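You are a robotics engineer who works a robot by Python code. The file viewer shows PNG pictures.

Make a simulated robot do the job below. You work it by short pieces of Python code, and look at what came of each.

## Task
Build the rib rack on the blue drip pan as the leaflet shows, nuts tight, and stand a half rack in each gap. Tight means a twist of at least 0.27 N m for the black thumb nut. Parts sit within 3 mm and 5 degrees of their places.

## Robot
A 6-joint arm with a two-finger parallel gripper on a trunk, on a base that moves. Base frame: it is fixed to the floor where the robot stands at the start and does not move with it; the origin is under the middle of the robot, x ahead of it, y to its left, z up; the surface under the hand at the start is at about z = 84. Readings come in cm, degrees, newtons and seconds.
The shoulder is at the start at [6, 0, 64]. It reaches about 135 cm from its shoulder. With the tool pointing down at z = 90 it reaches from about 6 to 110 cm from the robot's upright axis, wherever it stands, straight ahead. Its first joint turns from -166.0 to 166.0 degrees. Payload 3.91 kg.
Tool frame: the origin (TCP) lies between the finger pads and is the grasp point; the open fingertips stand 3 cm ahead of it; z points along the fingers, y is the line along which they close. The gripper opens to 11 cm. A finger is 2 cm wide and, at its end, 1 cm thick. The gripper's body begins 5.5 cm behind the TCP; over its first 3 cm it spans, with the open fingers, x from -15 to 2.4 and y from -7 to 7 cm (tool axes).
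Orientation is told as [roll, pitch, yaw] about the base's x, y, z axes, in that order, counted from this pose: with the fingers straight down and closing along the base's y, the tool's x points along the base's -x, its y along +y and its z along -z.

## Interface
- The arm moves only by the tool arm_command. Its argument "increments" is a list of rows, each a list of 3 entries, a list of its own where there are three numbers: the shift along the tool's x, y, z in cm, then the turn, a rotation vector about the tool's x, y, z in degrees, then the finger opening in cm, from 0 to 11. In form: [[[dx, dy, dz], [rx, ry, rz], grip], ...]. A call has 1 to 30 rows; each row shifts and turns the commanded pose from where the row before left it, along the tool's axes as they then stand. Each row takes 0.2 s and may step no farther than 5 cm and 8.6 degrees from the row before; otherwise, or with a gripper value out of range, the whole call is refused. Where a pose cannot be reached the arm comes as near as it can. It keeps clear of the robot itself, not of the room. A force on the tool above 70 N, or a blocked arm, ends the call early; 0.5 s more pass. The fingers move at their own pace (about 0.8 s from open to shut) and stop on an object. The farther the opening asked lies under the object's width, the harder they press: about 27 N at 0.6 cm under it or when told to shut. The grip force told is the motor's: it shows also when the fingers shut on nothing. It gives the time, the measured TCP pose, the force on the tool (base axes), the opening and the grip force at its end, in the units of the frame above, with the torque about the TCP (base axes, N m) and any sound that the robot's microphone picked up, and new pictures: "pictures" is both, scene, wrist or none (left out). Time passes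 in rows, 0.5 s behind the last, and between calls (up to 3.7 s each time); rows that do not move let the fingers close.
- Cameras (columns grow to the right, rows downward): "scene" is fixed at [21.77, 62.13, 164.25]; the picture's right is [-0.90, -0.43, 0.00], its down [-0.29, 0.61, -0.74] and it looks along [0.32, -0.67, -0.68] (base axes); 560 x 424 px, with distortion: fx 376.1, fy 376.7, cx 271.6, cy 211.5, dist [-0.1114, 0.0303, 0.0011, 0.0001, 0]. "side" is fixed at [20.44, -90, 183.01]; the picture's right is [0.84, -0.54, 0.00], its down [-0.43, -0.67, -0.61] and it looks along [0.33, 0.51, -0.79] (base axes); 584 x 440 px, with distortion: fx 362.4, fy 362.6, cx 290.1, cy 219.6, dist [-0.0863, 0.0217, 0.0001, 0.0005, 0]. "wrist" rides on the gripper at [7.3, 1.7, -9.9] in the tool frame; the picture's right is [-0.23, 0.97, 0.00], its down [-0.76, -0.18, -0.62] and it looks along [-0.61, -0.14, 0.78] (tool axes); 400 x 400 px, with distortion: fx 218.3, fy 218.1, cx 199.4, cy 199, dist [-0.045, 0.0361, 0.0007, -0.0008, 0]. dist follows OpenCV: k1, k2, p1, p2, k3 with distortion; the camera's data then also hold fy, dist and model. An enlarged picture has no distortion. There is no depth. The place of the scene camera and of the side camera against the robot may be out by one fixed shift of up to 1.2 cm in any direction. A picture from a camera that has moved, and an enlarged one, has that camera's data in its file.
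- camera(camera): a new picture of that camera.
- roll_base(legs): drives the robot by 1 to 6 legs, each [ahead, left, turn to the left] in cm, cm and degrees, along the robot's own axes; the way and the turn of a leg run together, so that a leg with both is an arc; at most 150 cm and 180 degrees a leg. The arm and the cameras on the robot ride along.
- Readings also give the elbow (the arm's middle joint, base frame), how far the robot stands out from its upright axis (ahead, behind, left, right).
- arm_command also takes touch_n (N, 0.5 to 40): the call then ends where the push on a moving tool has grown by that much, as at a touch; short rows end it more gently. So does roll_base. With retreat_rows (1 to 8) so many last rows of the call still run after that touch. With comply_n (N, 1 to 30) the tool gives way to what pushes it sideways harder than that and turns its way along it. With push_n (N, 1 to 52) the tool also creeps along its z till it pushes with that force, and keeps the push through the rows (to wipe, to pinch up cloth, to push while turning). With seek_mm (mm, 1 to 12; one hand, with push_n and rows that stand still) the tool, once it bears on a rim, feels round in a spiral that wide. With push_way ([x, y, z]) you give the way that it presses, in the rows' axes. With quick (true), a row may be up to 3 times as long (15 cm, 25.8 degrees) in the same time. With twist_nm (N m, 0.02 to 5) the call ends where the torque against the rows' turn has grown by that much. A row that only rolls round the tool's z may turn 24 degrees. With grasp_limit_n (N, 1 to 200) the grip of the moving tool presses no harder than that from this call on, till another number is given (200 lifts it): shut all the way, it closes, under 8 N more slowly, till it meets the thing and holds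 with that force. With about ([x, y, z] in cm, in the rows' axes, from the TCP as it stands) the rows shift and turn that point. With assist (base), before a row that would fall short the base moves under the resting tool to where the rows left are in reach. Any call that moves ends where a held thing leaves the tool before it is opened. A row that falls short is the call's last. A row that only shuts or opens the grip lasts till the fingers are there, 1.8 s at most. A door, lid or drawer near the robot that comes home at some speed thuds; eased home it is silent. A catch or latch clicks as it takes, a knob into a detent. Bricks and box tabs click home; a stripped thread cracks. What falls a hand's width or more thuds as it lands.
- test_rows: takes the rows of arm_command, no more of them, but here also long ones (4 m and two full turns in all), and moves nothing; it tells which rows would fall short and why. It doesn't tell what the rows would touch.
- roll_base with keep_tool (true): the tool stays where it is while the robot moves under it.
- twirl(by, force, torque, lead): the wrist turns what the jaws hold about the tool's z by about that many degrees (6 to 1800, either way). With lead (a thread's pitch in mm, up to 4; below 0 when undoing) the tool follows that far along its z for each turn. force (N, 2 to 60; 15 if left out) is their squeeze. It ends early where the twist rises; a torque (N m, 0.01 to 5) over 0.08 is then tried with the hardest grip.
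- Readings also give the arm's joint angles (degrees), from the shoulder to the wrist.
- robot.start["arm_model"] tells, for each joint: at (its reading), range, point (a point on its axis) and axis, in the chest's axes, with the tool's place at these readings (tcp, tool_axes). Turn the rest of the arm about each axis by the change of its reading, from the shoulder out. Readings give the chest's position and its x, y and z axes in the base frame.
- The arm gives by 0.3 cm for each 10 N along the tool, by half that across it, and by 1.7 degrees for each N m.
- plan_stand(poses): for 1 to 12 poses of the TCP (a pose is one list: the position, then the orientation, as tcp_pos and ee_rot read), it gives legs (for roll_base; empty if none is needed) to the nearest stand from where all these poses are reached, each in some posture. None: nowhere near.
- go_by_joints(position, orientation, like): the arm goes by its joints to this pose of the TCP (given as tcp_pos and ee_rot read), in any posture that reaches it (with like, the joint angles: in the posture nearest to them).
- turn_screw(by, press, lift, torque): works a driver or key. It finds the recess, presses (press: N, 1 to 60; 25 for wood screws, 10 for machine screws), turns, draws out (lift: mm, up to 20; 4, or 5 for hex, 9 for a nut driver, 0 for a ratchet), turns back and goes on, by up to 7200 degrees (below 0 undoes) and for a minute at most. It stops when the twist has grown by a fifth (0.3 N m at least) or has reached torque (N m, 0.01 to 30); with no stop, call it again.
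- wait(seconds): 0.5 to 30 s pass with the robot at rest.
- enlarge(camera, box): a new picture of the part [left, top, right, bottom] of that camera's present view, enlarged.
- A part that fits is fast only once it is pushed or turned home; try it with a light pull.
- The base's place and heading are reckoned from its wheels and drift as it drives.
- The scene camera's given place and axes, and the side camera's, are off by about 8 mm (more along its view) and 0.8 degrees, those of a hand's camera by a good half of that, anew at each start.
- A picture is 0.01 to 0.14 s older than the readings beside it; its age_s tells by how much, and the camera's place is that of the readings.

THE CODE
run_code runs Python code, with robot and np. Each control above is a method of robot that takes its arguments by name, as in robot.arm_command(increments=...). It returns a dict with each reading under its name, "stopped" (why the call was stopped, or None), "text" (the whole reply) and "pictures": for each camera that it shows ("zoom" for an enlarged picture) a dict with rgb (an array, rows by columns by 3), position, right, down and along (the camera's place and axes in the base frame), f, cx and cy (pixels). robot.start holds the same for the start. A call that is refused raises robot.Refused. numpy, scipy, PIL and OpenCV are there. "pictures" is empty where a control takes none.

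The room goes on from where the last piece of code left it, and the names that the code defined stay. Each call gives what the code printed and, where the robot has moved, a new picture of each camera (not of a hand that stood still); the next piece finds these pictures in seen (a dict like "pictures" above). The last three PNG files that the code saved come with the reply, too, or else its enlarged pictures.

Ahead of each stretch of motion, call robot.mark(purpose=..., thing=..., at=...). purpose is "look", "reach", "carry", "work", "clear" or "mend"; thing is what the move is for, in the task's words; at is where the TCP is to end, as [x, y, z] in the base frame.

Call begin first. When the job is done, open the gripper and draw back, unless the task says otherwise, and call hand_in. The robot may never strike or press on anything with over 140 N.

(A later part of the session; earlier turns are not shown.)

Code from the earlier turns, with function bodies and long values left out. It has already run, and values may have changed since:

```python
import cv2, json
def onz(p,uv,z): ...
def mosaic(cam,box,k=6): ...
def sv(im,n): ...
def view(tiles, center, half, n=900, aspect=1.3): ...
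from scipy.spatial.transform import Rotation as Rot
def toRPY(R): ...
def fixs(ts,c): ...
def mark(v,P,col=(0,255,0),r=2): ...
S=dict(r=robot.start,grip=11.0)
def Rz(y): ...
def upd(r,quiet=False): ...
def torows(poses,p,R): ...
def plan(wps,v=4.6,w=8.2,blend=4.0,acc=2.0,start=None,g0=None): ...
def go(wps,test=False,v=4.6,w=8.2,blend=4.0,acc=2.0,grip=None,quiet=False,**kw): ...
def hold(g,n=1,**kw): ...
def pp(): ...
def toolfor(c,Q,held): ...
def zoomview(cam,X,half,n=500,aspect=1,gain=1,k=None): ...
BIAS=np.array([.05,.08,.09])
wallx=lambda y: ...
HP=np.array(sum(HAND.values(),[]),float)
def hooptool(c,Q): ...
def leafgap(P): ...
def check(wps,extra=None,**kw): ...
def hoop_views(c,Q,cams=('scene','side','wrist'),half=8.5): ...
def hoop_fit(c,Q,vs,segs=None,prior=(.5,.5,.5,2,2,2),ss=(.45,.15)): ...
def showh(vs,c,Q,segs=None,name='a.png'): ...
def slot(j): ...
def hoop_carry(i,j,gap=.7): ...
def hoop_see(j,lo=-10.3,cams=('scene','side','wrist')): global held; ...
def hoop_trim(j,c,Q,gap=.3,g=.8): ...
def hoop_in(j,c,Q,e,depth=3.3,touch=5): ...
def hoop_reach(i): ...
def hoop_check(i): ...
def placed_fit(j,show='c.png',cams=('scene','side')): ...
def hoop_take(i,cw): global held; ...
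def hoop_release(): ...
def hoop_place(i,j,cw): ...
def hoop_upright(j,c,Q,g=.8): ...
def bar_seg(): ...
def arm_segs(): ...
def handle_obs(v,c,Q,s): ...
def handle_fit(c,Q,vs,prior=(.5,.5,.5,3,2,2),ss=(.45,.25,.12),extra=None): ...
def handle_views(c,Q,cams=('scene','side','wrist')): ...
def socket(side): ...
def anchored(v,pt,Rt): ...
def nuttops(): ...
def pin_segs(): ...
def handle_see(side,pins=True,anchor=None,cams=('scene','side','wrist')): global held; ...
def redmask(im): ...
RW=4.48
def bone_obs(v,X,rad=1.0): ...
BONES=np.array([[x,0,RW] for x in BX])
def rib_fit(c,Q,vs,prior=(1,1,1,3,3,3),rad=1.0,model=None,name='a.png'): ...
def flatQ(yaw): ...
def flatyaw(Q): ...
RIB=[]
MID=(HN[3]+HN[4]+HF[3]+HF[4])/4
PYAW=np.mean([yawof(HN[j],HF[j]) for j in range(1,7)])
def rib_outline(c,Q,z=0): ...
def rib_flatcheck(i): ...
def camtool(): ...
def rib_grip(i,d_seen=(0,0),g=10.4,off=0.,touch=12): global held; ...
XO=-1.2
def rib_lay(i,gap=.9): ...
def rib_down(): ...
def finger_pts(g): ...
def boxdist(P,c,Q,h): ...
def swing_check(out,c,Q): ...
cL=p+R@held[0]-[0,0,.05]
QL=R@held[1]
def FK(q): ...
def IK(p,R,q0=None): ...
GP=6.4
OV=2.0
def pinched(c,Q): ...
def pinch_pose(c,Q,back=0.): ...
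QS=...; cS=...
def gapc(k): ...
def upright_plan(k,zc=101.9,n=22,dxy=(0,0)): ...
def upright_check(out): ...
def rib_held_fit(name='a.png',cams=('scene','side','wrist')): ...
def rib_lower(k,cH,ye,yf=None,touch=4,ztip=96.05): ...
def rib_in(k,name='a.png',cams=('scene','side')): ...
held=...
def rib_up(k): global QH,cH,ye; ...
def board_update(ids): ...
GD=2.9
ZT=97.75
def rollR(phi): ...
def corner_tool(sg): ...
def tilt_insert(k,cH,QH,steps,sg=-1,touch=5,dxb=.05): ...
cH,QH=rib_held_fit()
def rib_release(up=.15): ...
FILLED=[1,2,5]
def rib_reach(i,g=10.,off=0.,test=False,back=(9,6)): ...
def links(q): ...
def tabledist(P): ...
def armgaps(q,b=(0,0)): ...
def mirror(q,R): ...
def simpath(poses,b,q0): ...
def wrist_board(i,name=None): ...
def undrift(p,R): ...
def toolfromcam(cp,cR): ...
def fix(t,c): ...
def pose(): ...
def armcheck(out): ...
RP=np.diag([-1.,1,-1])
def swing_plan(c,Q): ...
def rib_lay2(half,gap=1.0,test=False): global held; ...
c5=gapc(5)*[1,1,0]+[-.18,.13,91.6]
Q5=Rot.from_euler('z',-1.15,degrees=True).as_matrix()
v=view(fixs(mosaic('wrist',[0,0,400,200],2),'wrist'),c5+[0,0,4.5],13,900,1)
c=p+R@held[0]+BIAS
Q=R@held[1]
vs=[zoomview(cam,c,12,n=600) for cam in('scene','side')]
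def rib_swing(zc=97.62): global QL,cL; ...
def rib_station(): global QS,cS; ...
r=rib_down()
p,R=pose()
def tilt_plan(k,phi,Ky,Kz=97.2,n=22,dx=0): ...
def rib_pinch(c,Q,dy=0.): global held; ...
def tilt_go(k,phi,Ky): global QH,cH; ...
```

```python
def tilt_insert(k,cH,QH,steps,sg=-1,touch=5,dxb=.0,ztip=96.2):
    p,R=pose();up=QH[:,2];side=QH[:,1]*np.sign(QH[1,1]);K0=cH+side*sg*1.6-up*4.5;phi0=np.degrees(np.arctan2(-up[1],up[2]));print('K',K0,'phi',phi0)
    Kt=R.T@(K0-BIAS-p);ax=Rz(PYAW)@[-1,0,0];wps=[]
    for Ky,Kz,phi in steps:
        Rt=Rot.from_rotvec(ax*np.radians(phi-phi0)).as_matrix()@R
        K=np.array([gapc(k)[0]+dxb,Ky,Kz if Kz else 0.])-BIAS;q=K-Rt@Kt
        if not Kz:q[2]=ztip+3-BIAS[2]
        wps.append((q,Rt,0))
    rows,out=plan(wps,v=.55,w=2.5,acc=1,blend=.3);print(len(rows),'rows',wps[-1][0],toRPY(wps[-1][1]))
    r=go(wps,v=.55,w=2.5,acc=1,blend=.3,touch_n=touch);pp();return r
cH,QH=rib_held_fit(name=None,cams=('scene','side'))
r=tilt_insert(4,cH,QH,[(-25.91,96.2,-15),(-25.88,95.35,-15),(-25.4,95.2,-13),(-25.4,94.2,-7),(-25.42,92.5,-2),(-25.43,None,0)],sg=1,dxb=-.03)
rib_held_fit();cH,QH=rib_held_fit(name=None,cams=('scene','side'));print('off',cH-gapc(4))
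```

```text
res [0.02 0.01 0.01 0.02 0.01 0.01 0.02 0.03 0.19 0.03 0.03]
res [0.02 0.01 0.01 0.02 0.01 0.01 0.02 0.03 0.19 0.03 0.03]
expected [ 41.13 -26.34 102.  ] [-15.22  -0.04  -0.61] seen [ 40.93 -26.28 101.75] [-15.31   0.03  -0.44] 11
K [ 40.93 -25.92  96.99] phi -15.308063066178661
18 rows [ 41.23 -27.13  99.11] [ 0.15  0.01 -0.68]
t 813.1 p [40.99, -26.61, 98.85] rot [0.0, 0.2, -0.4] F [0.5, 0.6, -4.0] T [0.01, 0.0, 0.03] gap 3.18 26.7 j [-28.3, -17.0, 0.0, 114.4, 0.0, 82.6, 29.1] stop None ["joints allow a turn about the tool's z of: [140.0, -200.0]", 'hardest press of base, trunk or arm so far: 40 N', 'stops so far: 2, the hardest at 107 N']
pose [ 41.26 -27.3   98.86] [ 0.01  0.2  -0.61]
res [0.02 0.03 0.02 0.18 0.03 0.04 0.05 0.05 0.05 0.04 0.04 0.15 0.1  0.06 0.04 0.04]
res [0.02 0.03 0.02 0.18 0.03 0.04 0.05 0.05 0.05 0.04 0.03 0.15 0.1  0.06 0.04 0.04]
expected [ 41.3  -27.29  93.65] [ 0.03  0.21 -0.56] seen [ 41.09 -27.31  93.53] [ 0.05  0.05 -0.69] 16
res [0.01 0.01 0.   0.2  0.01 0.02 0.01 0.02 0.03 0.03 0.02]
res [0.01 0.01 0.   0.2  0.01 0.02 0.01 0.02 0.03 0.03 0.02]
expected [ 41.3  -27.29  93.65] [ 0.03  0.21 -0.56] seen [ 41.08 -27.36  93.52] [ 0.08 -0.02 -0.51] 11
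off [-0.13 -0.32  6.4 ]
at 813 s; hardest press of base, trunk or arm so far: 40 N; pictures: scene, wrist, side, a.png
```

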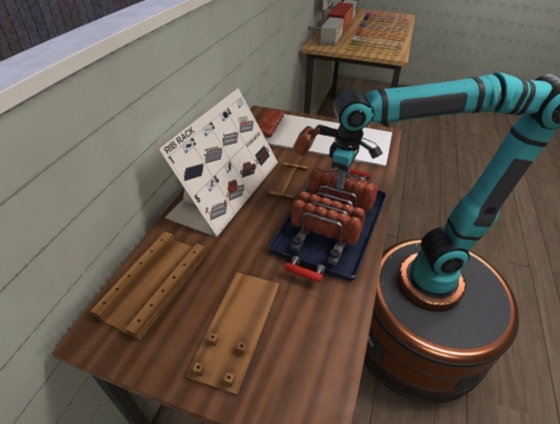

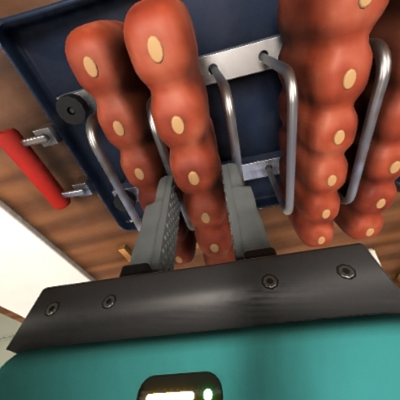

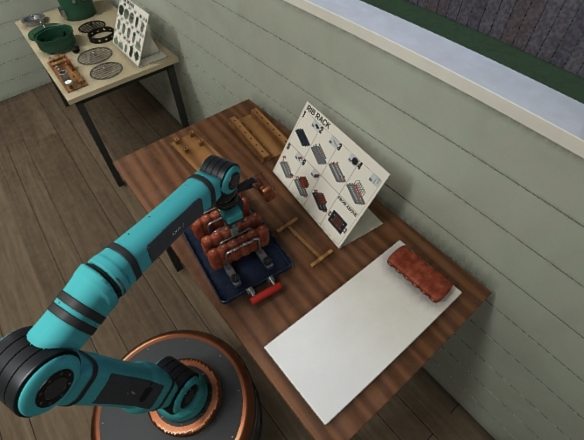

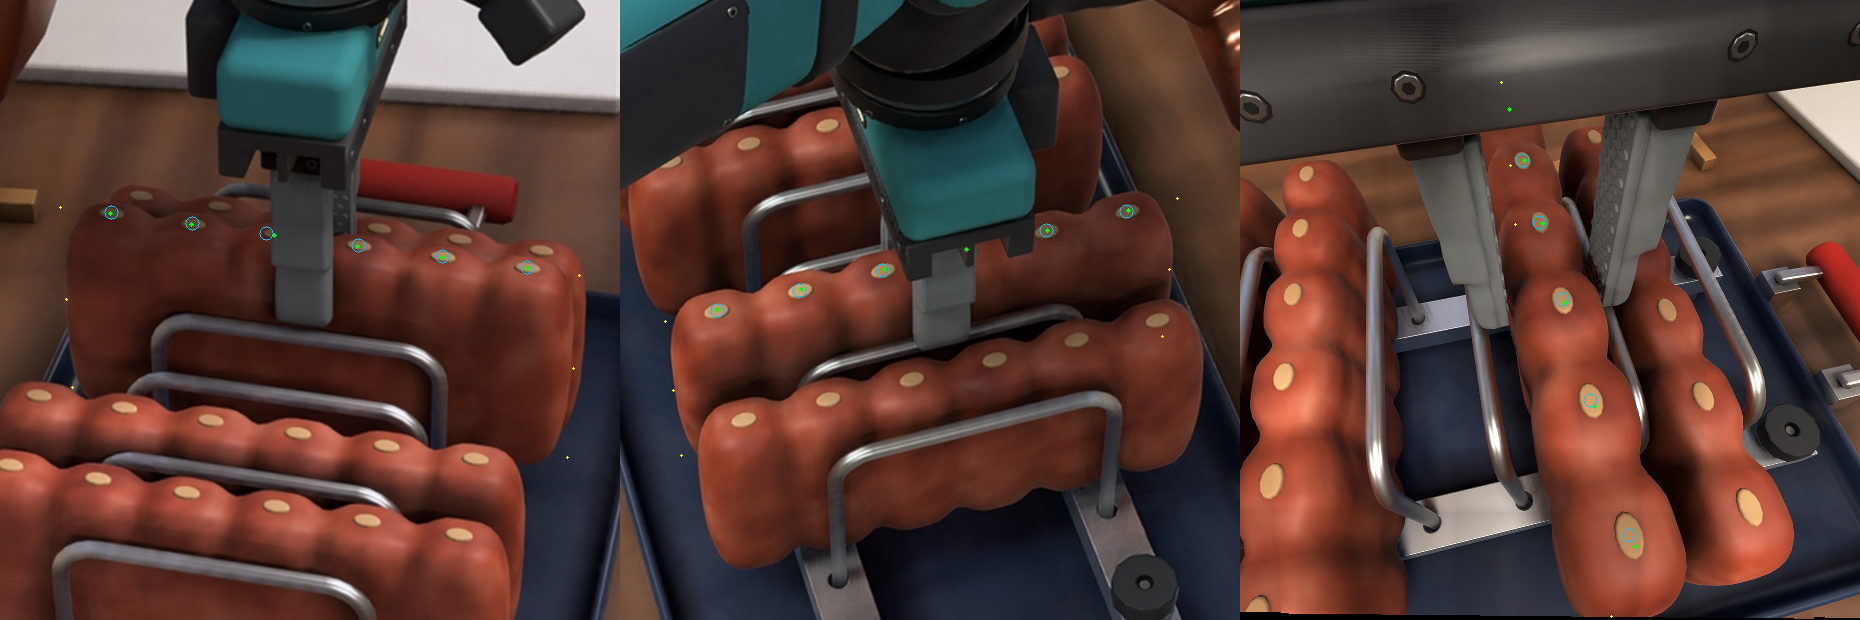

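```python
p,R=pose();r=go([(p+[.1,.27,.12],R,0)],v=.35,acc=1,touch_n=4);pp()
cH,QH=rib_held_fit(name=None,cams=('scene','side'));o=cH-gapc(4);print('off',o)
if np.hypot(o[0],o[1])<.22:
    rib_release(.1);rib_in(4);FILLED=[1,2,4,5]
    for k in(1,2,5):rib_in(k,name=None)
    board_update([4])
```

```text
t 813.9 p [41.08, -26.32, 99.13] rot [0.0, 0.2, -0.4] F [0.5, -0.1, -4.8] T [-0.02, -0.01, 0.0] gap 3.18 26.9 j [-28.7, -16.8, 0.0, 114.1, 0.0, 82.8, 29.5] stop None ["joints allow a turn about the tool's z of: [140.0, -200.0]", 'hardest press of base, trunk or arm so far: 40 N', 'stops so far: 2, the hardest at 107 N']
pose [ 41.26 -27.07  99.09] [ 0.01  0.17 -0.64]
res [0.01 0.   0.01 0.21 0.01 0.01 0.02 0.02 0.02 0.03 0.03]
res [0.01 0.   0.01 0.21 0.01 0.01 0.02 0.02 0.02 0.03 0.03]
expected [ 41.22 -27.13  93.83] [ 0.01  0.14 -0.63] seen [ 41.13 -27.05  93.69] [-0.04  0.05 -0.52] 11
off [-0.07 -0.02  6.58]
t 814.6 p [40.98, -26.31, 99.32] rot [0.2, -0.3, -0.4] F [-0.3, 0.0, -0.5] T [-0.01, 0.01, -0.01] gap 3.64 0.0 j [-28.7, -17.0, 0.0, 114.1, 0.0, 82.5, 29.5] stop None ["joints allow a turn about the tool's z of: [140.0, -200.0]", 'hardest press of base, trunk or arm so far: 40 N', 'stops so far: 2, the hardest at 107 N']
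res [0.01 0.01 0.01 0.16 0.01 0.02 0.02 0.01 0.02 0.02 0.01]
res [0.01 0.01 0.01 0.16 0.01 0.02 0.02 0.01 0.02 0.02 0.01]
rib 4 top-centre off [-0.05  0.18  0.01] [-0.    0.09 -0.5 ] 11
res [0. 0. 0. 0. 0. 0.]
res [0. 0. 0. 0. 0. 0.]
rib 1 top-centre off [ 0.06 -0.2  -0.04] [ 0.    0.41 -1.64] 6
res [0.01 0.01 0.   0.01 0.01 0.02 0.02 0.02 0.02 0.07]
res [0.01 0.   0.   0.01 0.01 0.02 0.02 0.02 0.02 0.07]
rib 2 top-centre off [0.18 0.12 0.01] [-0.   -0.03 -0.86] 10
res [0.01 0.01 0.01 0.01 0.02 0.   0.   0.01 0.01 0.01 0.01]
res [0.01 0.01 0.01 0.01 0.02 0.   0.   0.01 0.01 0.01 0.01]
rib 5 top-centre off [-0.18  0.13  0.01] [-0.    0.03 -1.15] 11
res [0.01 0.01 0.01 0.   0.01 0.02]
res [0.01 0.01 0.01 0.   0.01 0.02]
4 6 [ 83.7  -66.33  86.75] 8.015613250668734 moved [-0.01 -0.   -0.  ]
at 815 s; hardest press of base, trunk or arm so far: 40 N; pictures: scene, wrist, side, a.png, r4.png
```

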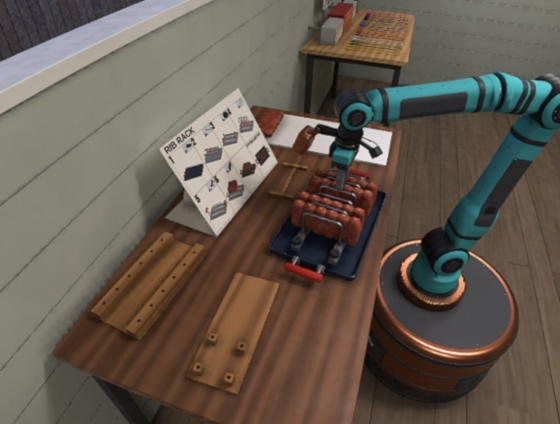

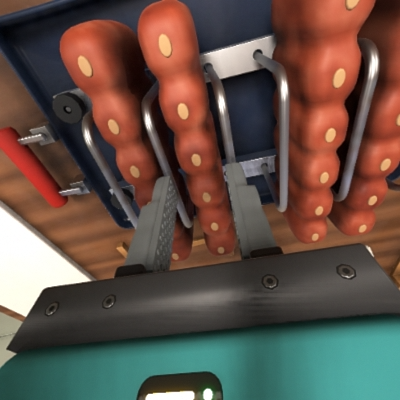

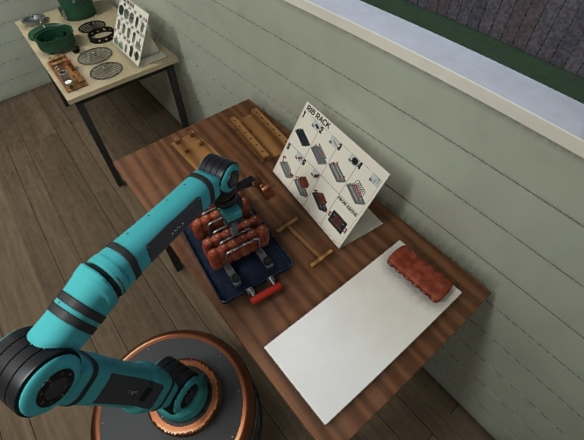

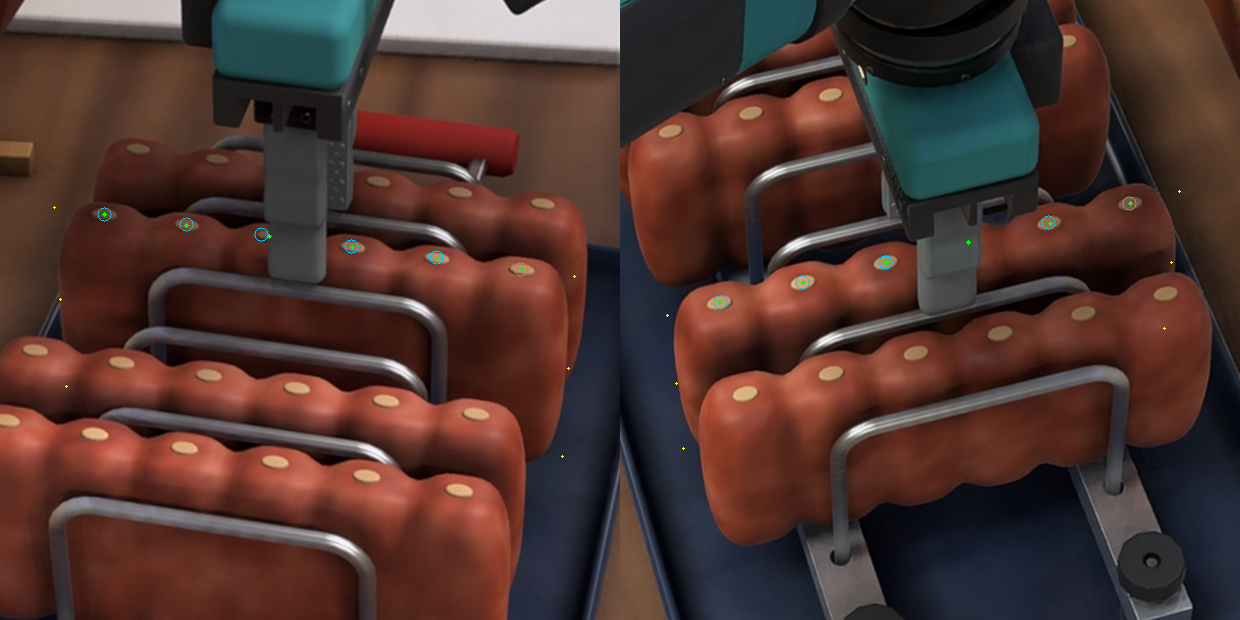

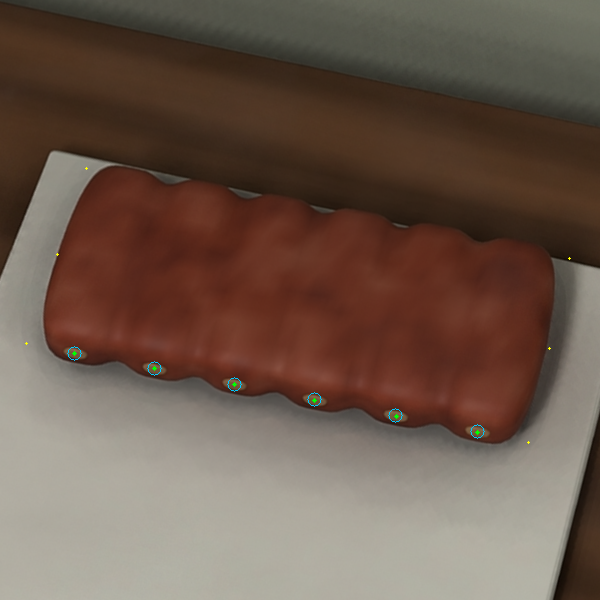

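```python
c,Q=RIB[4];g=10.6;Rg=Rz(flatyaw(Q)+90);q=c+[0,0,GD]-BIAS;p,R=pose()
wps=[(p+[0,0,4.5],R,4.5),([66,-64,101.5],Rz(78),g),(q+[0,0,7.5],Rg,g),(q+[0,0,2.6],Rg,g)]
kw=dict(v=4.7,blend=[2.5,9,3.4],acc=2.8);gp=check(wps,**kw);rows,out=plan(wps,**kw);ok=armcheck(out);t=robot.test_rows(increments=rows)['text'];print(t)
if ok and min(gp[:2])>4 and 'every row' in t:
    robot.mark(purpose='reach',thing='half rack',at=[float(x) for x in q])
    r=go(wps,**kw);pp()
    if not r['stopped']:tw=rib_flatcheck(4)
```

```text
19 rows; leaflet gap 5.5 wall gap 11.0 hand low 97.7
arm gaps (table, rack, fore table, fore rack, leaflet) [12.24 11.41 28.81 21.15 21.37] joints end [  13.52   22.45   77.13    0.02   80.51 -111.55] j4max 113.5
every row is in reach
t 819.5 p [83.49, -65.45, 91.79] rot [0.5, 0.0, 98.2] F [-0.4, 0.0, -0.8] T [0.0, -0.01, -0.01] gap 10.56 0.0 j [13.5, 21.9, 0.0, 77.5, -0.1, 80.7, -111.2] stop None ["joints allow a turn about the tool's z of: [280.0, -60.0]", 'hardest press of base, trunk or arm so far: 40 N', 'stops so far: 2, the hardest at 107 N']
pose [ 83.49 -66.3   91.86] [ 0.46 -0.01 97.93]
res [0.   0.01 0.01 0.15 0.02 0.02]
res [0.   0.01 0.01 0.15 0.02 0.02]
side sees 6 [ 83.69 -66.31  86.75] 8.064595460085187 moved [-0.02  0.02 -0.  ]
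at 819 s; hardest press of base, trunk or arm so far: 40 N; pictures: scene, wrist, side, a.png
```

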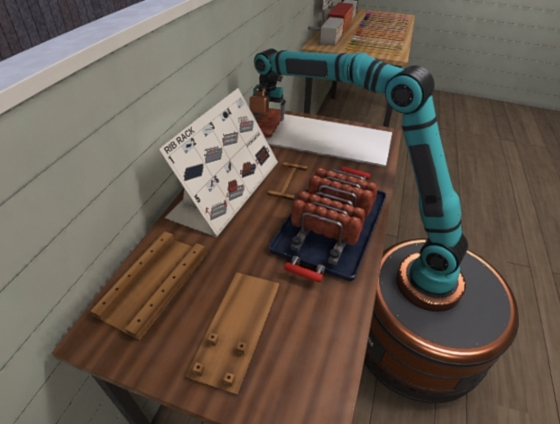

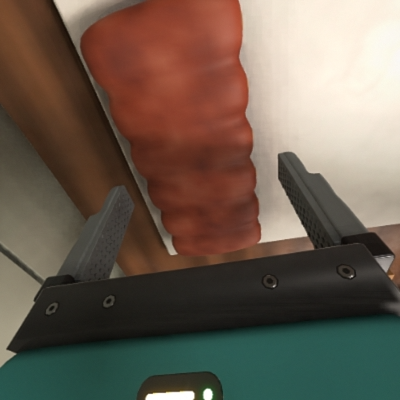

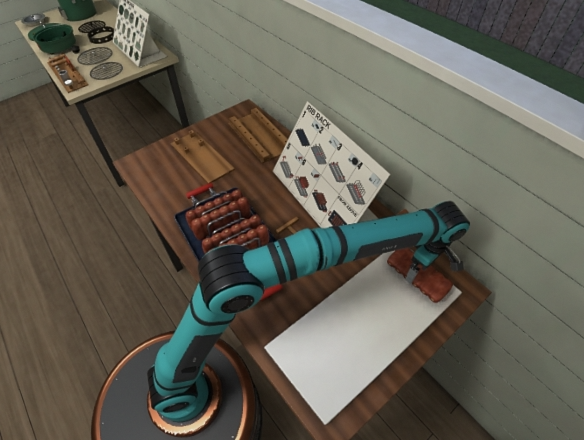

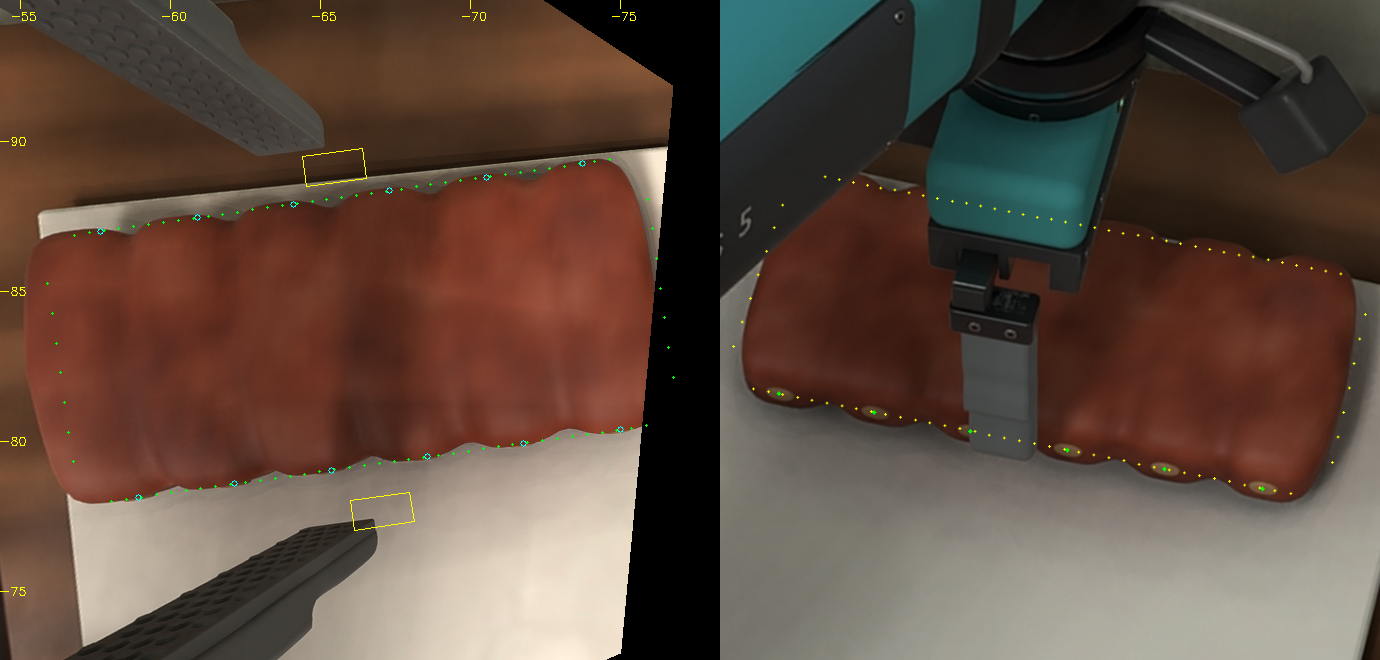

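```python
if rib_grip(4,(0,.1),g=10.6,off=0,touch=8) and 8.8<S['r']['finger_gap']<9.2:
    ok=rib_lay2(False,gap=1.0);print(ok,S['r']['wrist_force'])
    if ok and S['r']['wrist_force'][2]<-3 and S['r']['finger_gap']>8.5:
        r=rib_down();p,R=pose();print('expected',p+R@held[0]+BIAS)
```

```text
t 822.1 p [83.91, -65.34, 89.68] rot [0.5, 0.0, 98.2] F [-0.7, 0.0, 0.1] T [0.0, 0.17, 0.04] gap 8.96 26.0 j [13.5, 22.6, 0.0, 78.9, -0.1, 78.6, -111.2] stop None ['mean force: [0.05, -0.19, 0.23]', "joints allow a turn about the tool's z of: [280.0, -60.0]", 'hardest press of base, trunk or arm so far: 40 N', 'stops so far: 2, the hardest at 107 N']
held [-0.07  0.    2.78]
22 rows; leaflet gap 4.3 wall gap 10.6 hand low 95.6
lowest over rack 96.96
arm gaps (table, rack, fore table, fore rack, leaflet) [11.96 11.09 26.84 22.54 20.94] joints end [-34.35 -15.75 111.07   0.08  84.73 -54.92] j4max 111.1
every row is in reach
NOT RUN
False [-0.7, 0.0, 0.1]
at 822 s; hardest press of base, trunk or arm so far: 40 N; pictures: scene, wrist, side
```

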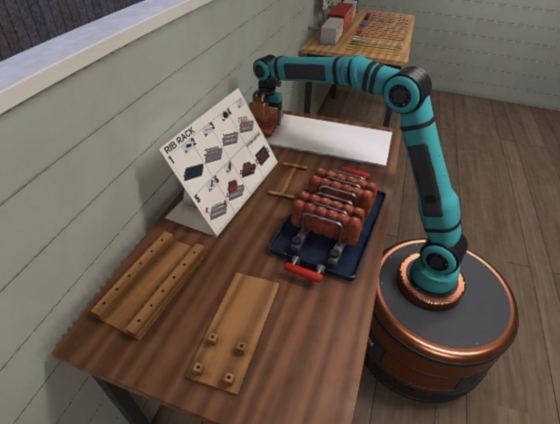

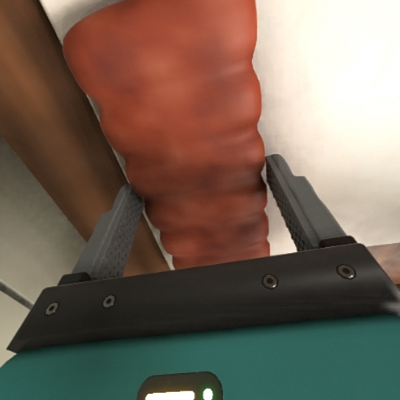

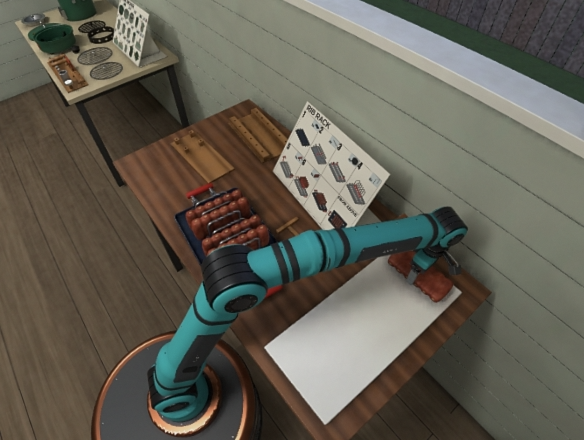

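```python
p,R=pose();cT=MID*[1,1,0]+[XO,0,ZT+1.0];q,Rq=toolfor(cT-BIAS,flatQ(PYAW),held);zt=q[2]+1.6
wps=[(p+[-.5,0,6.5],R,0),([55,-63,zt],Rq,0),([q[0],q[1],zt],Rq,0),(q,Rq,0)];kw=dict(v=4.3,blend=[3,13,1.4],acc=3.2)
ex=np.array([held[0]+held[1]@[x,y,z] for x in(-10,10) for y in(-1.7,1.7) for z in(-4.5,4.5)])
gp=check(wps,ex,**kw);rows,out=plan(wps,**kw);low=min([P[2] for qq,RR,_ in out for P in qq+ex@RR.T if P[1]>-37]);print('lowest over rack',low)
ok=armcheck(out);t=robot.test_rows(increments=rows)['text'];print(t)
if ok and min(gp[:2])>4.8 and low>96.6 and 'every row' in t:
    robot.mark(purpose='carry',thing='half rack onto the rack, to take it anew by its thickness',at=[float(q[0]),float(q[1]),float(q[2]-1)])
    r=go(wps,**kw);pp()
    if not r['stopped'] and r['wrist_force'][2]<-3 and r['finger_gap']>8.5:
        r=rib_down();p,R=pose();print('expected',p+R@held[0]+BIAS)
```

```text
22 rows; leaflet gap 5.4 wall gap 10.6 hand low 95.7
lowest over rack 96.96000000000001
arm gaps (table, rack, fore table, fore rack, leaflet) [11.96 11.1  26.88 22.54 20.94] joints end [-34.35 -15.75 111.07   0.08  84.73 -54.92] j4max 111.1
every row is in reach
t 827.7 p [39.78, -22.25, 101.52] rot [-0.2, -0.1, 89.7] F [-0.5, -0.4, -5.1] T [0.02, -0.02, 0.03] gap 8.96 27.3 j [-34.2, -16.0, 0.0, 110.9, -0.1, 84.7, -55.2] stop None ["joints allow a turn about the tool's z of: [220.0, -110.0]", 'hardest press of base, trunk or arm so far: 40 N', 'stops so far: 2, the hardest at 107 N']
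pose [ 40.06 -22.99 101.53] [-0.19 -0.05 89.51]
t 829.4 p [39.55, -22.17, 100.5] rot [-0.2, -0.1, 89.7] F [0.0, 0.7, -5.3] T [0.07, 0.01, 0.03] gap 8.96 26.5 j [-34.4, -16.1, 0.0, 111.9, -0.1, 83.8, -55.0] stop stopped in row 6: the force on the tool changed by as much as was asked; the commanded pose now lies on the row's line, as far along as the tool got ["joints allow a turn about the tool's z of: [220.0, -110.0]", 'hardest press of base, trunk or arm so far: 40 N', 'stops so far: 2, the hardest at 107 N', "stopped in row 6: the force on the tool changed by as much as was asked; the commanded pose now lies on the row's line, as far along as the tool got"]
pose [ 39.79 -22.95 100.54] [-0.23 -0.13 89.46]
down 0.9888128656881889
expected [ 39.85 -22.79  97.86]
at 829 s; hardest press of base, trunk or arm so far: 40 N; pictures: scene, wrist, side
```

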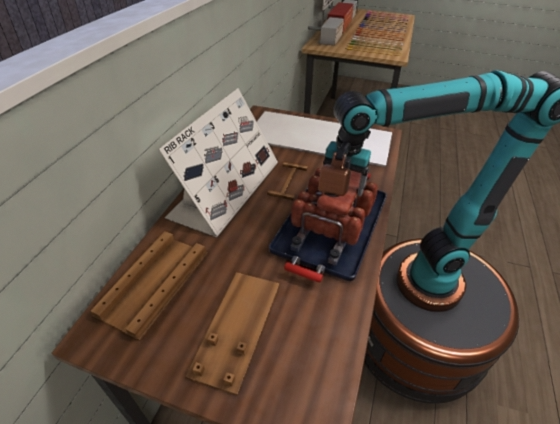

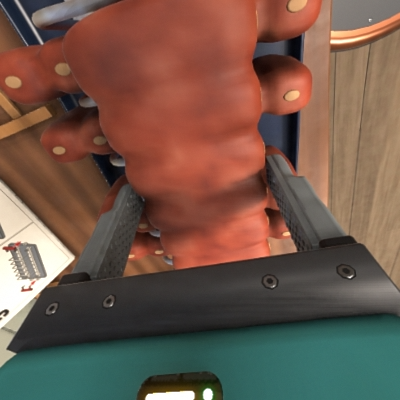

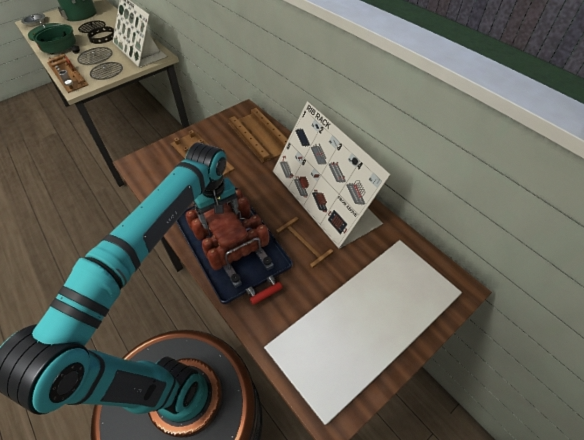

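```python
if rib_swing(): rib_station()
```

```text
clear [0.77 0.86 0.95 1.07 0.94 0.89 1.14 1.37 1.52 1.59 1.52 1.46 1.48]
to standing [2.35 2.64 2.64 2.45 2.16 1.84 1.57 1.41 1.4  1.41 1.41 1.42 1.42]
arm gaps (table, rack, fore table, fore rack, leaflet) [24.4  27.43 21.72 20.03 41.6 ] joints end [-75.11 -31.2  143.65 -90.74  74.81  21.94] j4max 143.6
every row is in reach
t 833.9 p [31.09, -21.94, 98.89] rot [-84.9, 0.0, 89.3] F [-0.5, 0.4, 0.9] T [0.03, -0.02, -0.03] gap 6.37 0.1 j [-74.8, -31.0, 0.0, 143.3, -90.7, 75.0, 21.9] stop None ["joints allow a turn about the tool's z of: [150.0, -190.0]", 'hardest press of base, trunk or arm so far: 40 N', 'stops so far: 2, the hardest at 107 N']
pose [ 31.39 -22.73  98.88] [-84.87  -0.01  89.08]
res [0. 0. 0. 0. 0. 0.]
res [0. 0. 0. 0. 0. 0.]
6 [ 40.16 -22.99  97.8 ] [ 0.36 -0.12  0.18] -0.13645371012362154 [[ 0.  0. -1.]
 [ 1.  0.  0.]
 [ 0. -1.  0.]]
at 834 s; hardest press of base, trunk or arm so far: 40 N; pictures: scene, wrist, side, a.png
```

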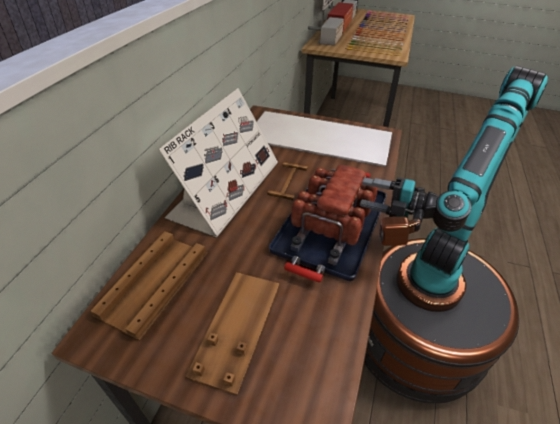

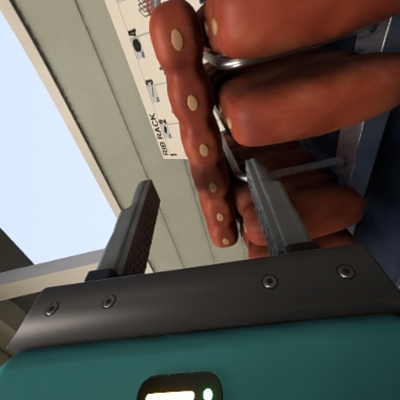

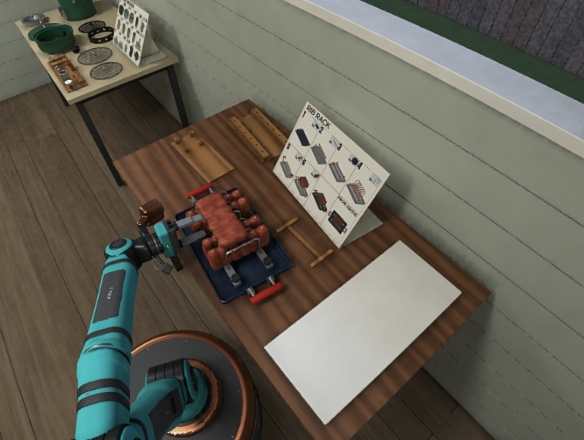

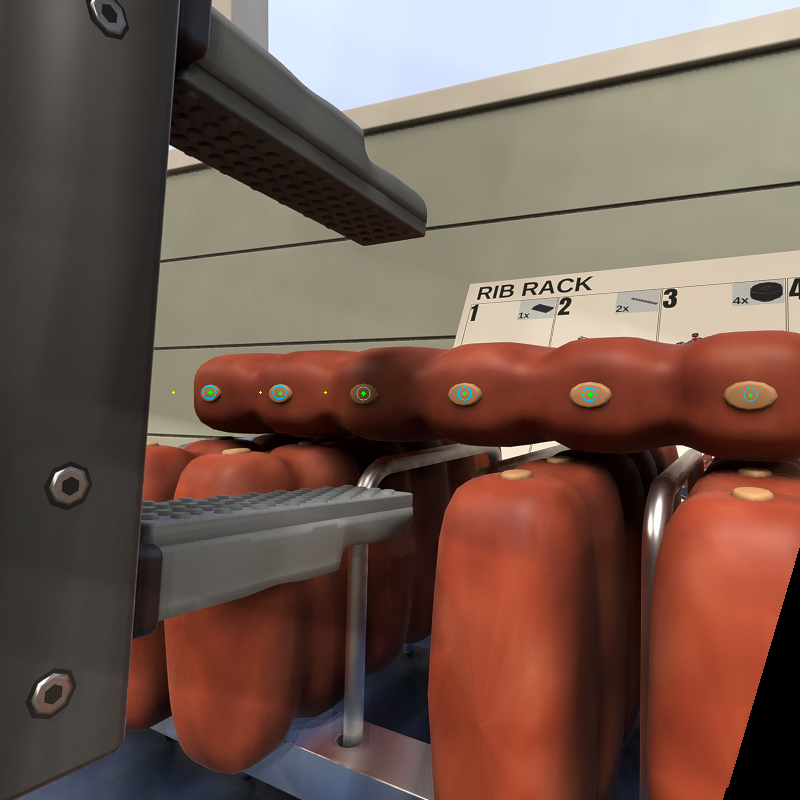

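```python
if rib_pinch(cS,QS,.05) and 3.0<S['r']['finger_gap']<3.4: tilt_go(3,-15,-21.6)
```

```text
d [ 3.4  -0.05 -0.22]
every row is in reach
t 835.8 p [34.72, -21.96, 98.5] rot [-84.9, 0.0, 89.3] F [-0.3, 0.0, 0.5] T [0.03, -0.03, 0.0] gap 6.37 0.0 j [-67.6, -29.3, 0.0, 142.8, -94.0, 68.4, 23.4] stop None ["joints allow a turn about the tool's z of: [140.0, -190.0]", 'hardest press of base, trunk or arm so far: 40 N', 'stops so far: 2, the hardest at 107 N']
off target [ 0.14  0.11 -0.3 ]
t 837.0 p [34.69, -21.97, 98.48] rot [-85.1, -0.1, 89.5] F [0.3, 0.8, -0.8] T [-0.13, -0.09, 0.0] gap 3.19 27.1 j [-67.6, -29.3, 0.0, 142.9, -94.1, 68.5, 23.6] stop None ['mean force: [-0.05, 0.15, 0.17]', "joints allow a turn about the tool's z of: [140.0, -190.0]", 'hardest press of base, trunk or arm so far: 40 N', 'stops so far: 2, the hardest at 107 N']
held [0.14 0.   5.38]
rib low [96.53 97.26 97.9  98.45 98.92 99.35 99.67 99.58 99.33 99.11 98.92 98.75 98.61 98.5  98.33 98.09 97.89 97.7  97.51 97.32 97.14 97.08]
leaf 22.28889296991187 hand low [ 93.59  94.4   95.46  96.78  98.37 100.13 101.76 102.97 104.   105.02 106.03 107.02 107.99 108.91 109.7  110.36 110.87 111.14 111.2  111.06 110.89
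 110.83]
steps 1.2228465196792426 7.8232852607075225
every row is in reach
[-15.     0.    -0.74] [ 41.35 -20.67 107.07]
arm gaps (table, rack, fore table, fore rack, leaflet) [23.73 25.8  19.87 16.5  41.32] joints end [-40.69 -10.06 101.13 -11.24  98.85  40.65] j4max 142.5
t 841.8 p [40.98, -19.9, 107.15] rot [-15.0, 0.0, 0.0] F [0.5, 0.6, -5.1] T [0.07, -0.01, 0.0] gap 3.19 26.8 j [-40.9, -10.2, 0.0, 100.9, -11.5, 99.1, 40.6] stop None ["joints allow a turn about the tool's z of: [130.0, -210.0]", 'hardest press of base, trunk or arm so far: 40 N', 'stops so far: 2, the hardest at 107 N']
pose [ 41.23 -20.64 107.08] [-15.03  -0.    -0.31]
res [0.02 0.03 0.01 0.07 0.01 0.01 0.02 0.03 0.03 0.05 0.08 0.02 0.04 0.07 0.08]
res [0.02 0.03 0.01 0.07 0.01 0.01 0.02 0.03 0.03 0.05 0.08 0.02 0.04 0.07 0.08]
expected [ 41.07 -22.07 101.86] [-15.06  -0.01  -0.36] seen [ 40.91 -21.91 102.01] [-15.14  -0.37  -0.16] 15
res [0.01 0.02 0.01 0.07 0.02 0.01 0.01 0.02 0.02 0.03]
res [0.01 0.02 0.01 0.07 0.02 0.01 0.01 0.02 0.02 0.03]
expected [ 41.07 -22.07 101.86] [-15.06  -0.01  -0.36] seen [ 40.91 -21.86 102.02] [-15.18  -0.44  -0.03] 10
placed 3 [ 41.26 -21.05  95.39] [ 0.47  0.   -0.79] top off [-0.01 -0.46  8.28]
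placed 4 [ 41.26 -24.59  95.47] [-4.04 -0.01 -0.7 ] top off [0.03 0.3  8.35]
at 842 s; hardest press of base, trunk or arm so far: 40 N; pictures: scene, wrist, side, a.png, h3.png, h4.png
```

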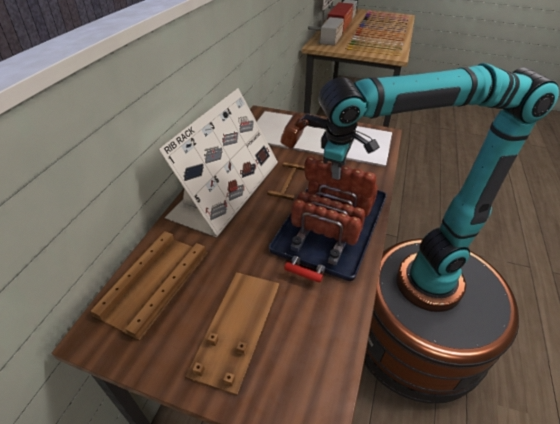

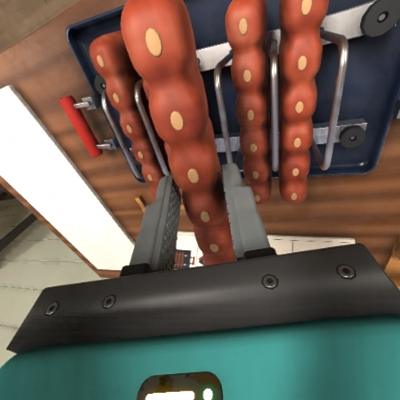

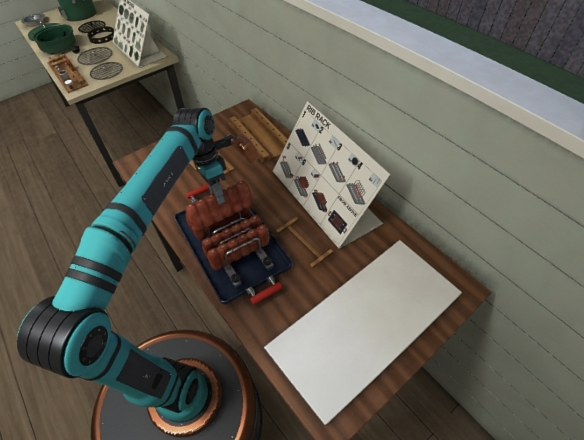

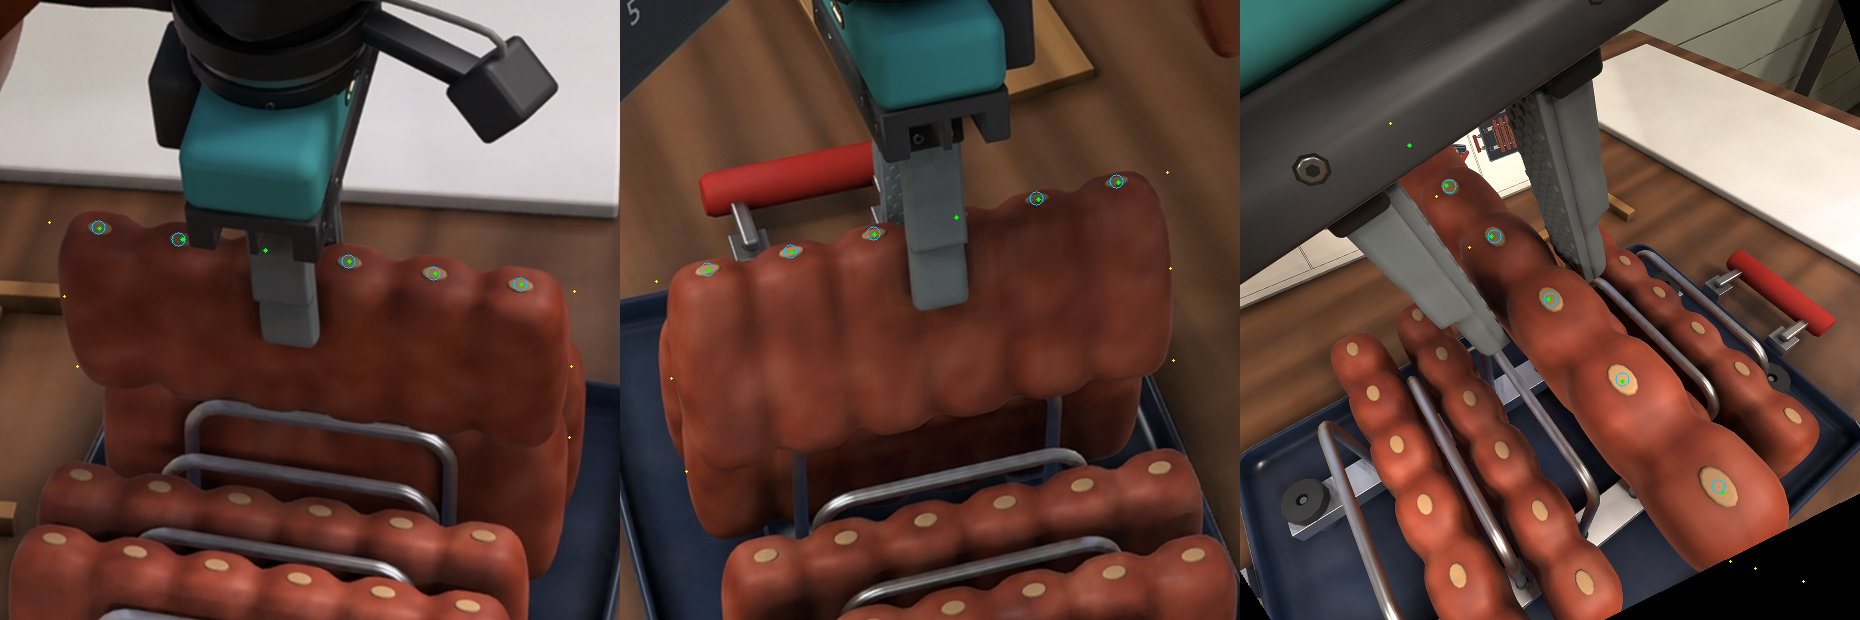

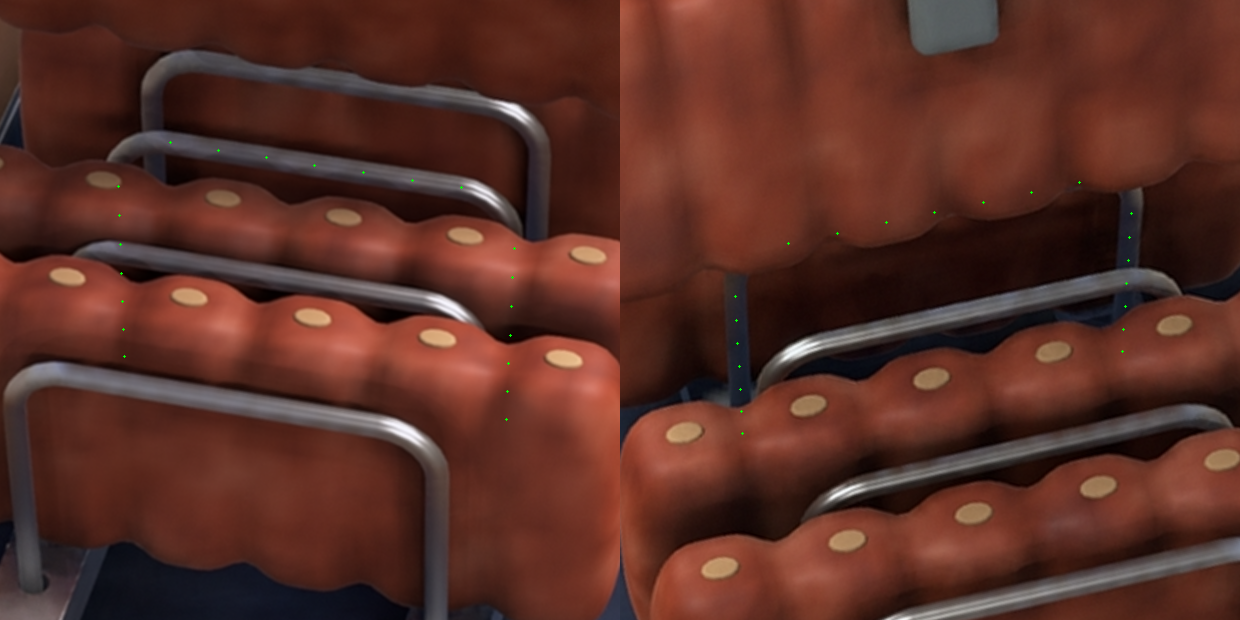

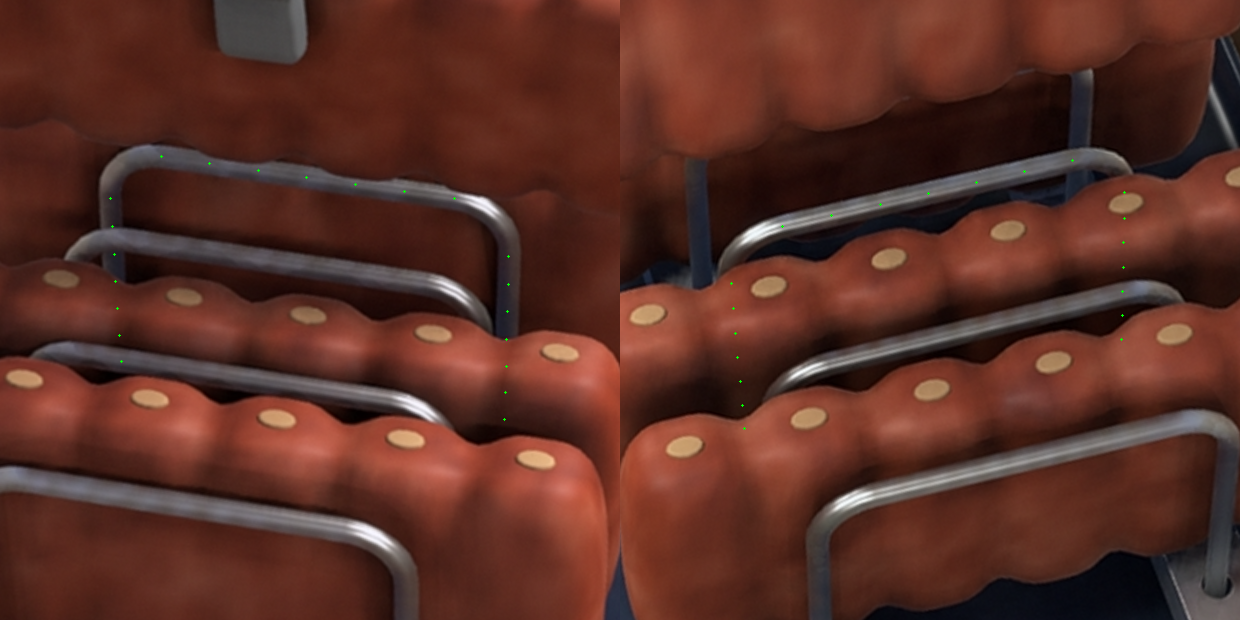

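```python
def tilt_insert(k,cH,QH,steps,sg=-1,touch=5,dxb=.0,ztip=96.2,dyaw=0):
    p,R=pose();up=QH[:,2];side=QH[:,1]*np.sign(QH[1,1]);K0=cH+side*sg*1.6-up*4.5;phi0=np.degrees(np.arctan2(-up[1],up[2]));print('K',K0,'phi',phi0)
    Kt=R.T@(K0-BIAS-p);ax=Rz(PYAW)@[-1,0,0];wps=[]
    for Ky,Kz,phi in steps:
        Rt=Rot.from_rotvec(ax*np.radians(phi-phi0)).as_matrix()@Rot.from_euler('z',dyaw,degrees=True).as_matrix()@R
        K=np.array([gapc(k)[0]+dxb,Ky,Kz if Kz else 0.])-BIAS;q=K-Rt@Kt
        if not Kz:q[2]=ztip+3-BIAS[2]
        wps.append((q,Rt,0))
    rows,out=plan(wps,v=.55,w=2.5,acc=1,blend=.3);print(len(rows),'rows',wps[-1][0],toRPY(wps[-1][1]))
    r=go(wps,v=.55,w=2.5,acc=1,blend=.3,touch_n=touch);pp();return r
cH,QH=rib_held_fit(name=None,cams=('scene','side'))
r=tilt_insert(3,cH,QH,[(-21.55,96.2,-15),(-21.55,95.42,-15),(-20.87,95.27,-13.5),(-20.83,94.2,-7),(-20.9,92.5,-2),(-20.97,None,0)],sg=1,dxb=.03,ztip=96.4,dyaw=-.5)
rib_held_fit();cH,QH=rib_held_fit(name=None,cams=('scene','side'));print('off',cH-gapc(3))
```

```text
res [0.01 0.01 0.01 0.06 0.03 0.01 0.01 0.02 0.02 0.03]
res [0.01 0.01 0.01 0.06 0.03 0.01 0.01 0.02 0.02 0.03]
expected [ 41.07 -22.07 101.86] [-15.06  -0.01  -0.36] seen [ 40.91 -21.85 102.01] [-15.18  -0.42  -0.01] 10
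K [ 40.95 -21.49  97.25] phi -15.179441617218982
18 rows [ 41.53 -22.75  99.31] [ 0.15  0.02 -0.8 ]
t 846.7 p [41.33, -22.16, 99.28] rot [0.0, -0.1, -1.1] F [-1.1, 0.0, -4.6] T [-0.02, 0.01, -0.02] gap 3.19 26.7 j [-33.2, -14.7, 0.0, 112.1, -0.1, 82.4, 34.7] stop None ["joints allow a turn about the tool's z of: [130.0, -200.0]", 'hardest press of base, trunk or arm so far: 40 N', 'stops so far: 2, the hardest at 107 N']
pose [ 41.54 -22.93  99.27] [ 0.03 -0.12 -1.3 ]
res [0.02 0.03 0.02 0.02 0.02 0.02 0.03 0.03 0.03 0.04 0.08 0.05 0.03 0.04 0.05]
res [0.02 0.03 0.02 0.02 0.02 0.02 0.03 0.03 0.03 0.04 0.08 0.05 0.03 0.04 0.05]
expected [ 41.37 -22.99  93.93] [ 0.06 -0.13 -1.26] seen [ 41.19 -22.88  94.02] [-0.01 -0.5  -1.21] 15
res [0.01 0.02 0.01 0.01 0.03 0.   0.01 0.01 0.02 0.02]
res [0.01 0.02 0.01 0.01 0.03 0.   0.01 0.01 0.02 0.02]
expected [ 41.37 -22.99  93.93] [ 0.06 -0.13 -1.26] seen [ 41.19 -22.84  94.02] [-0.04 -0.59 -1.19] 10
off [-0.06 -0.1   6.91]
at 847 s; hardest press of base, trunk or arm so far: 40 N; pictures: scene, wrist, side, a.png
```

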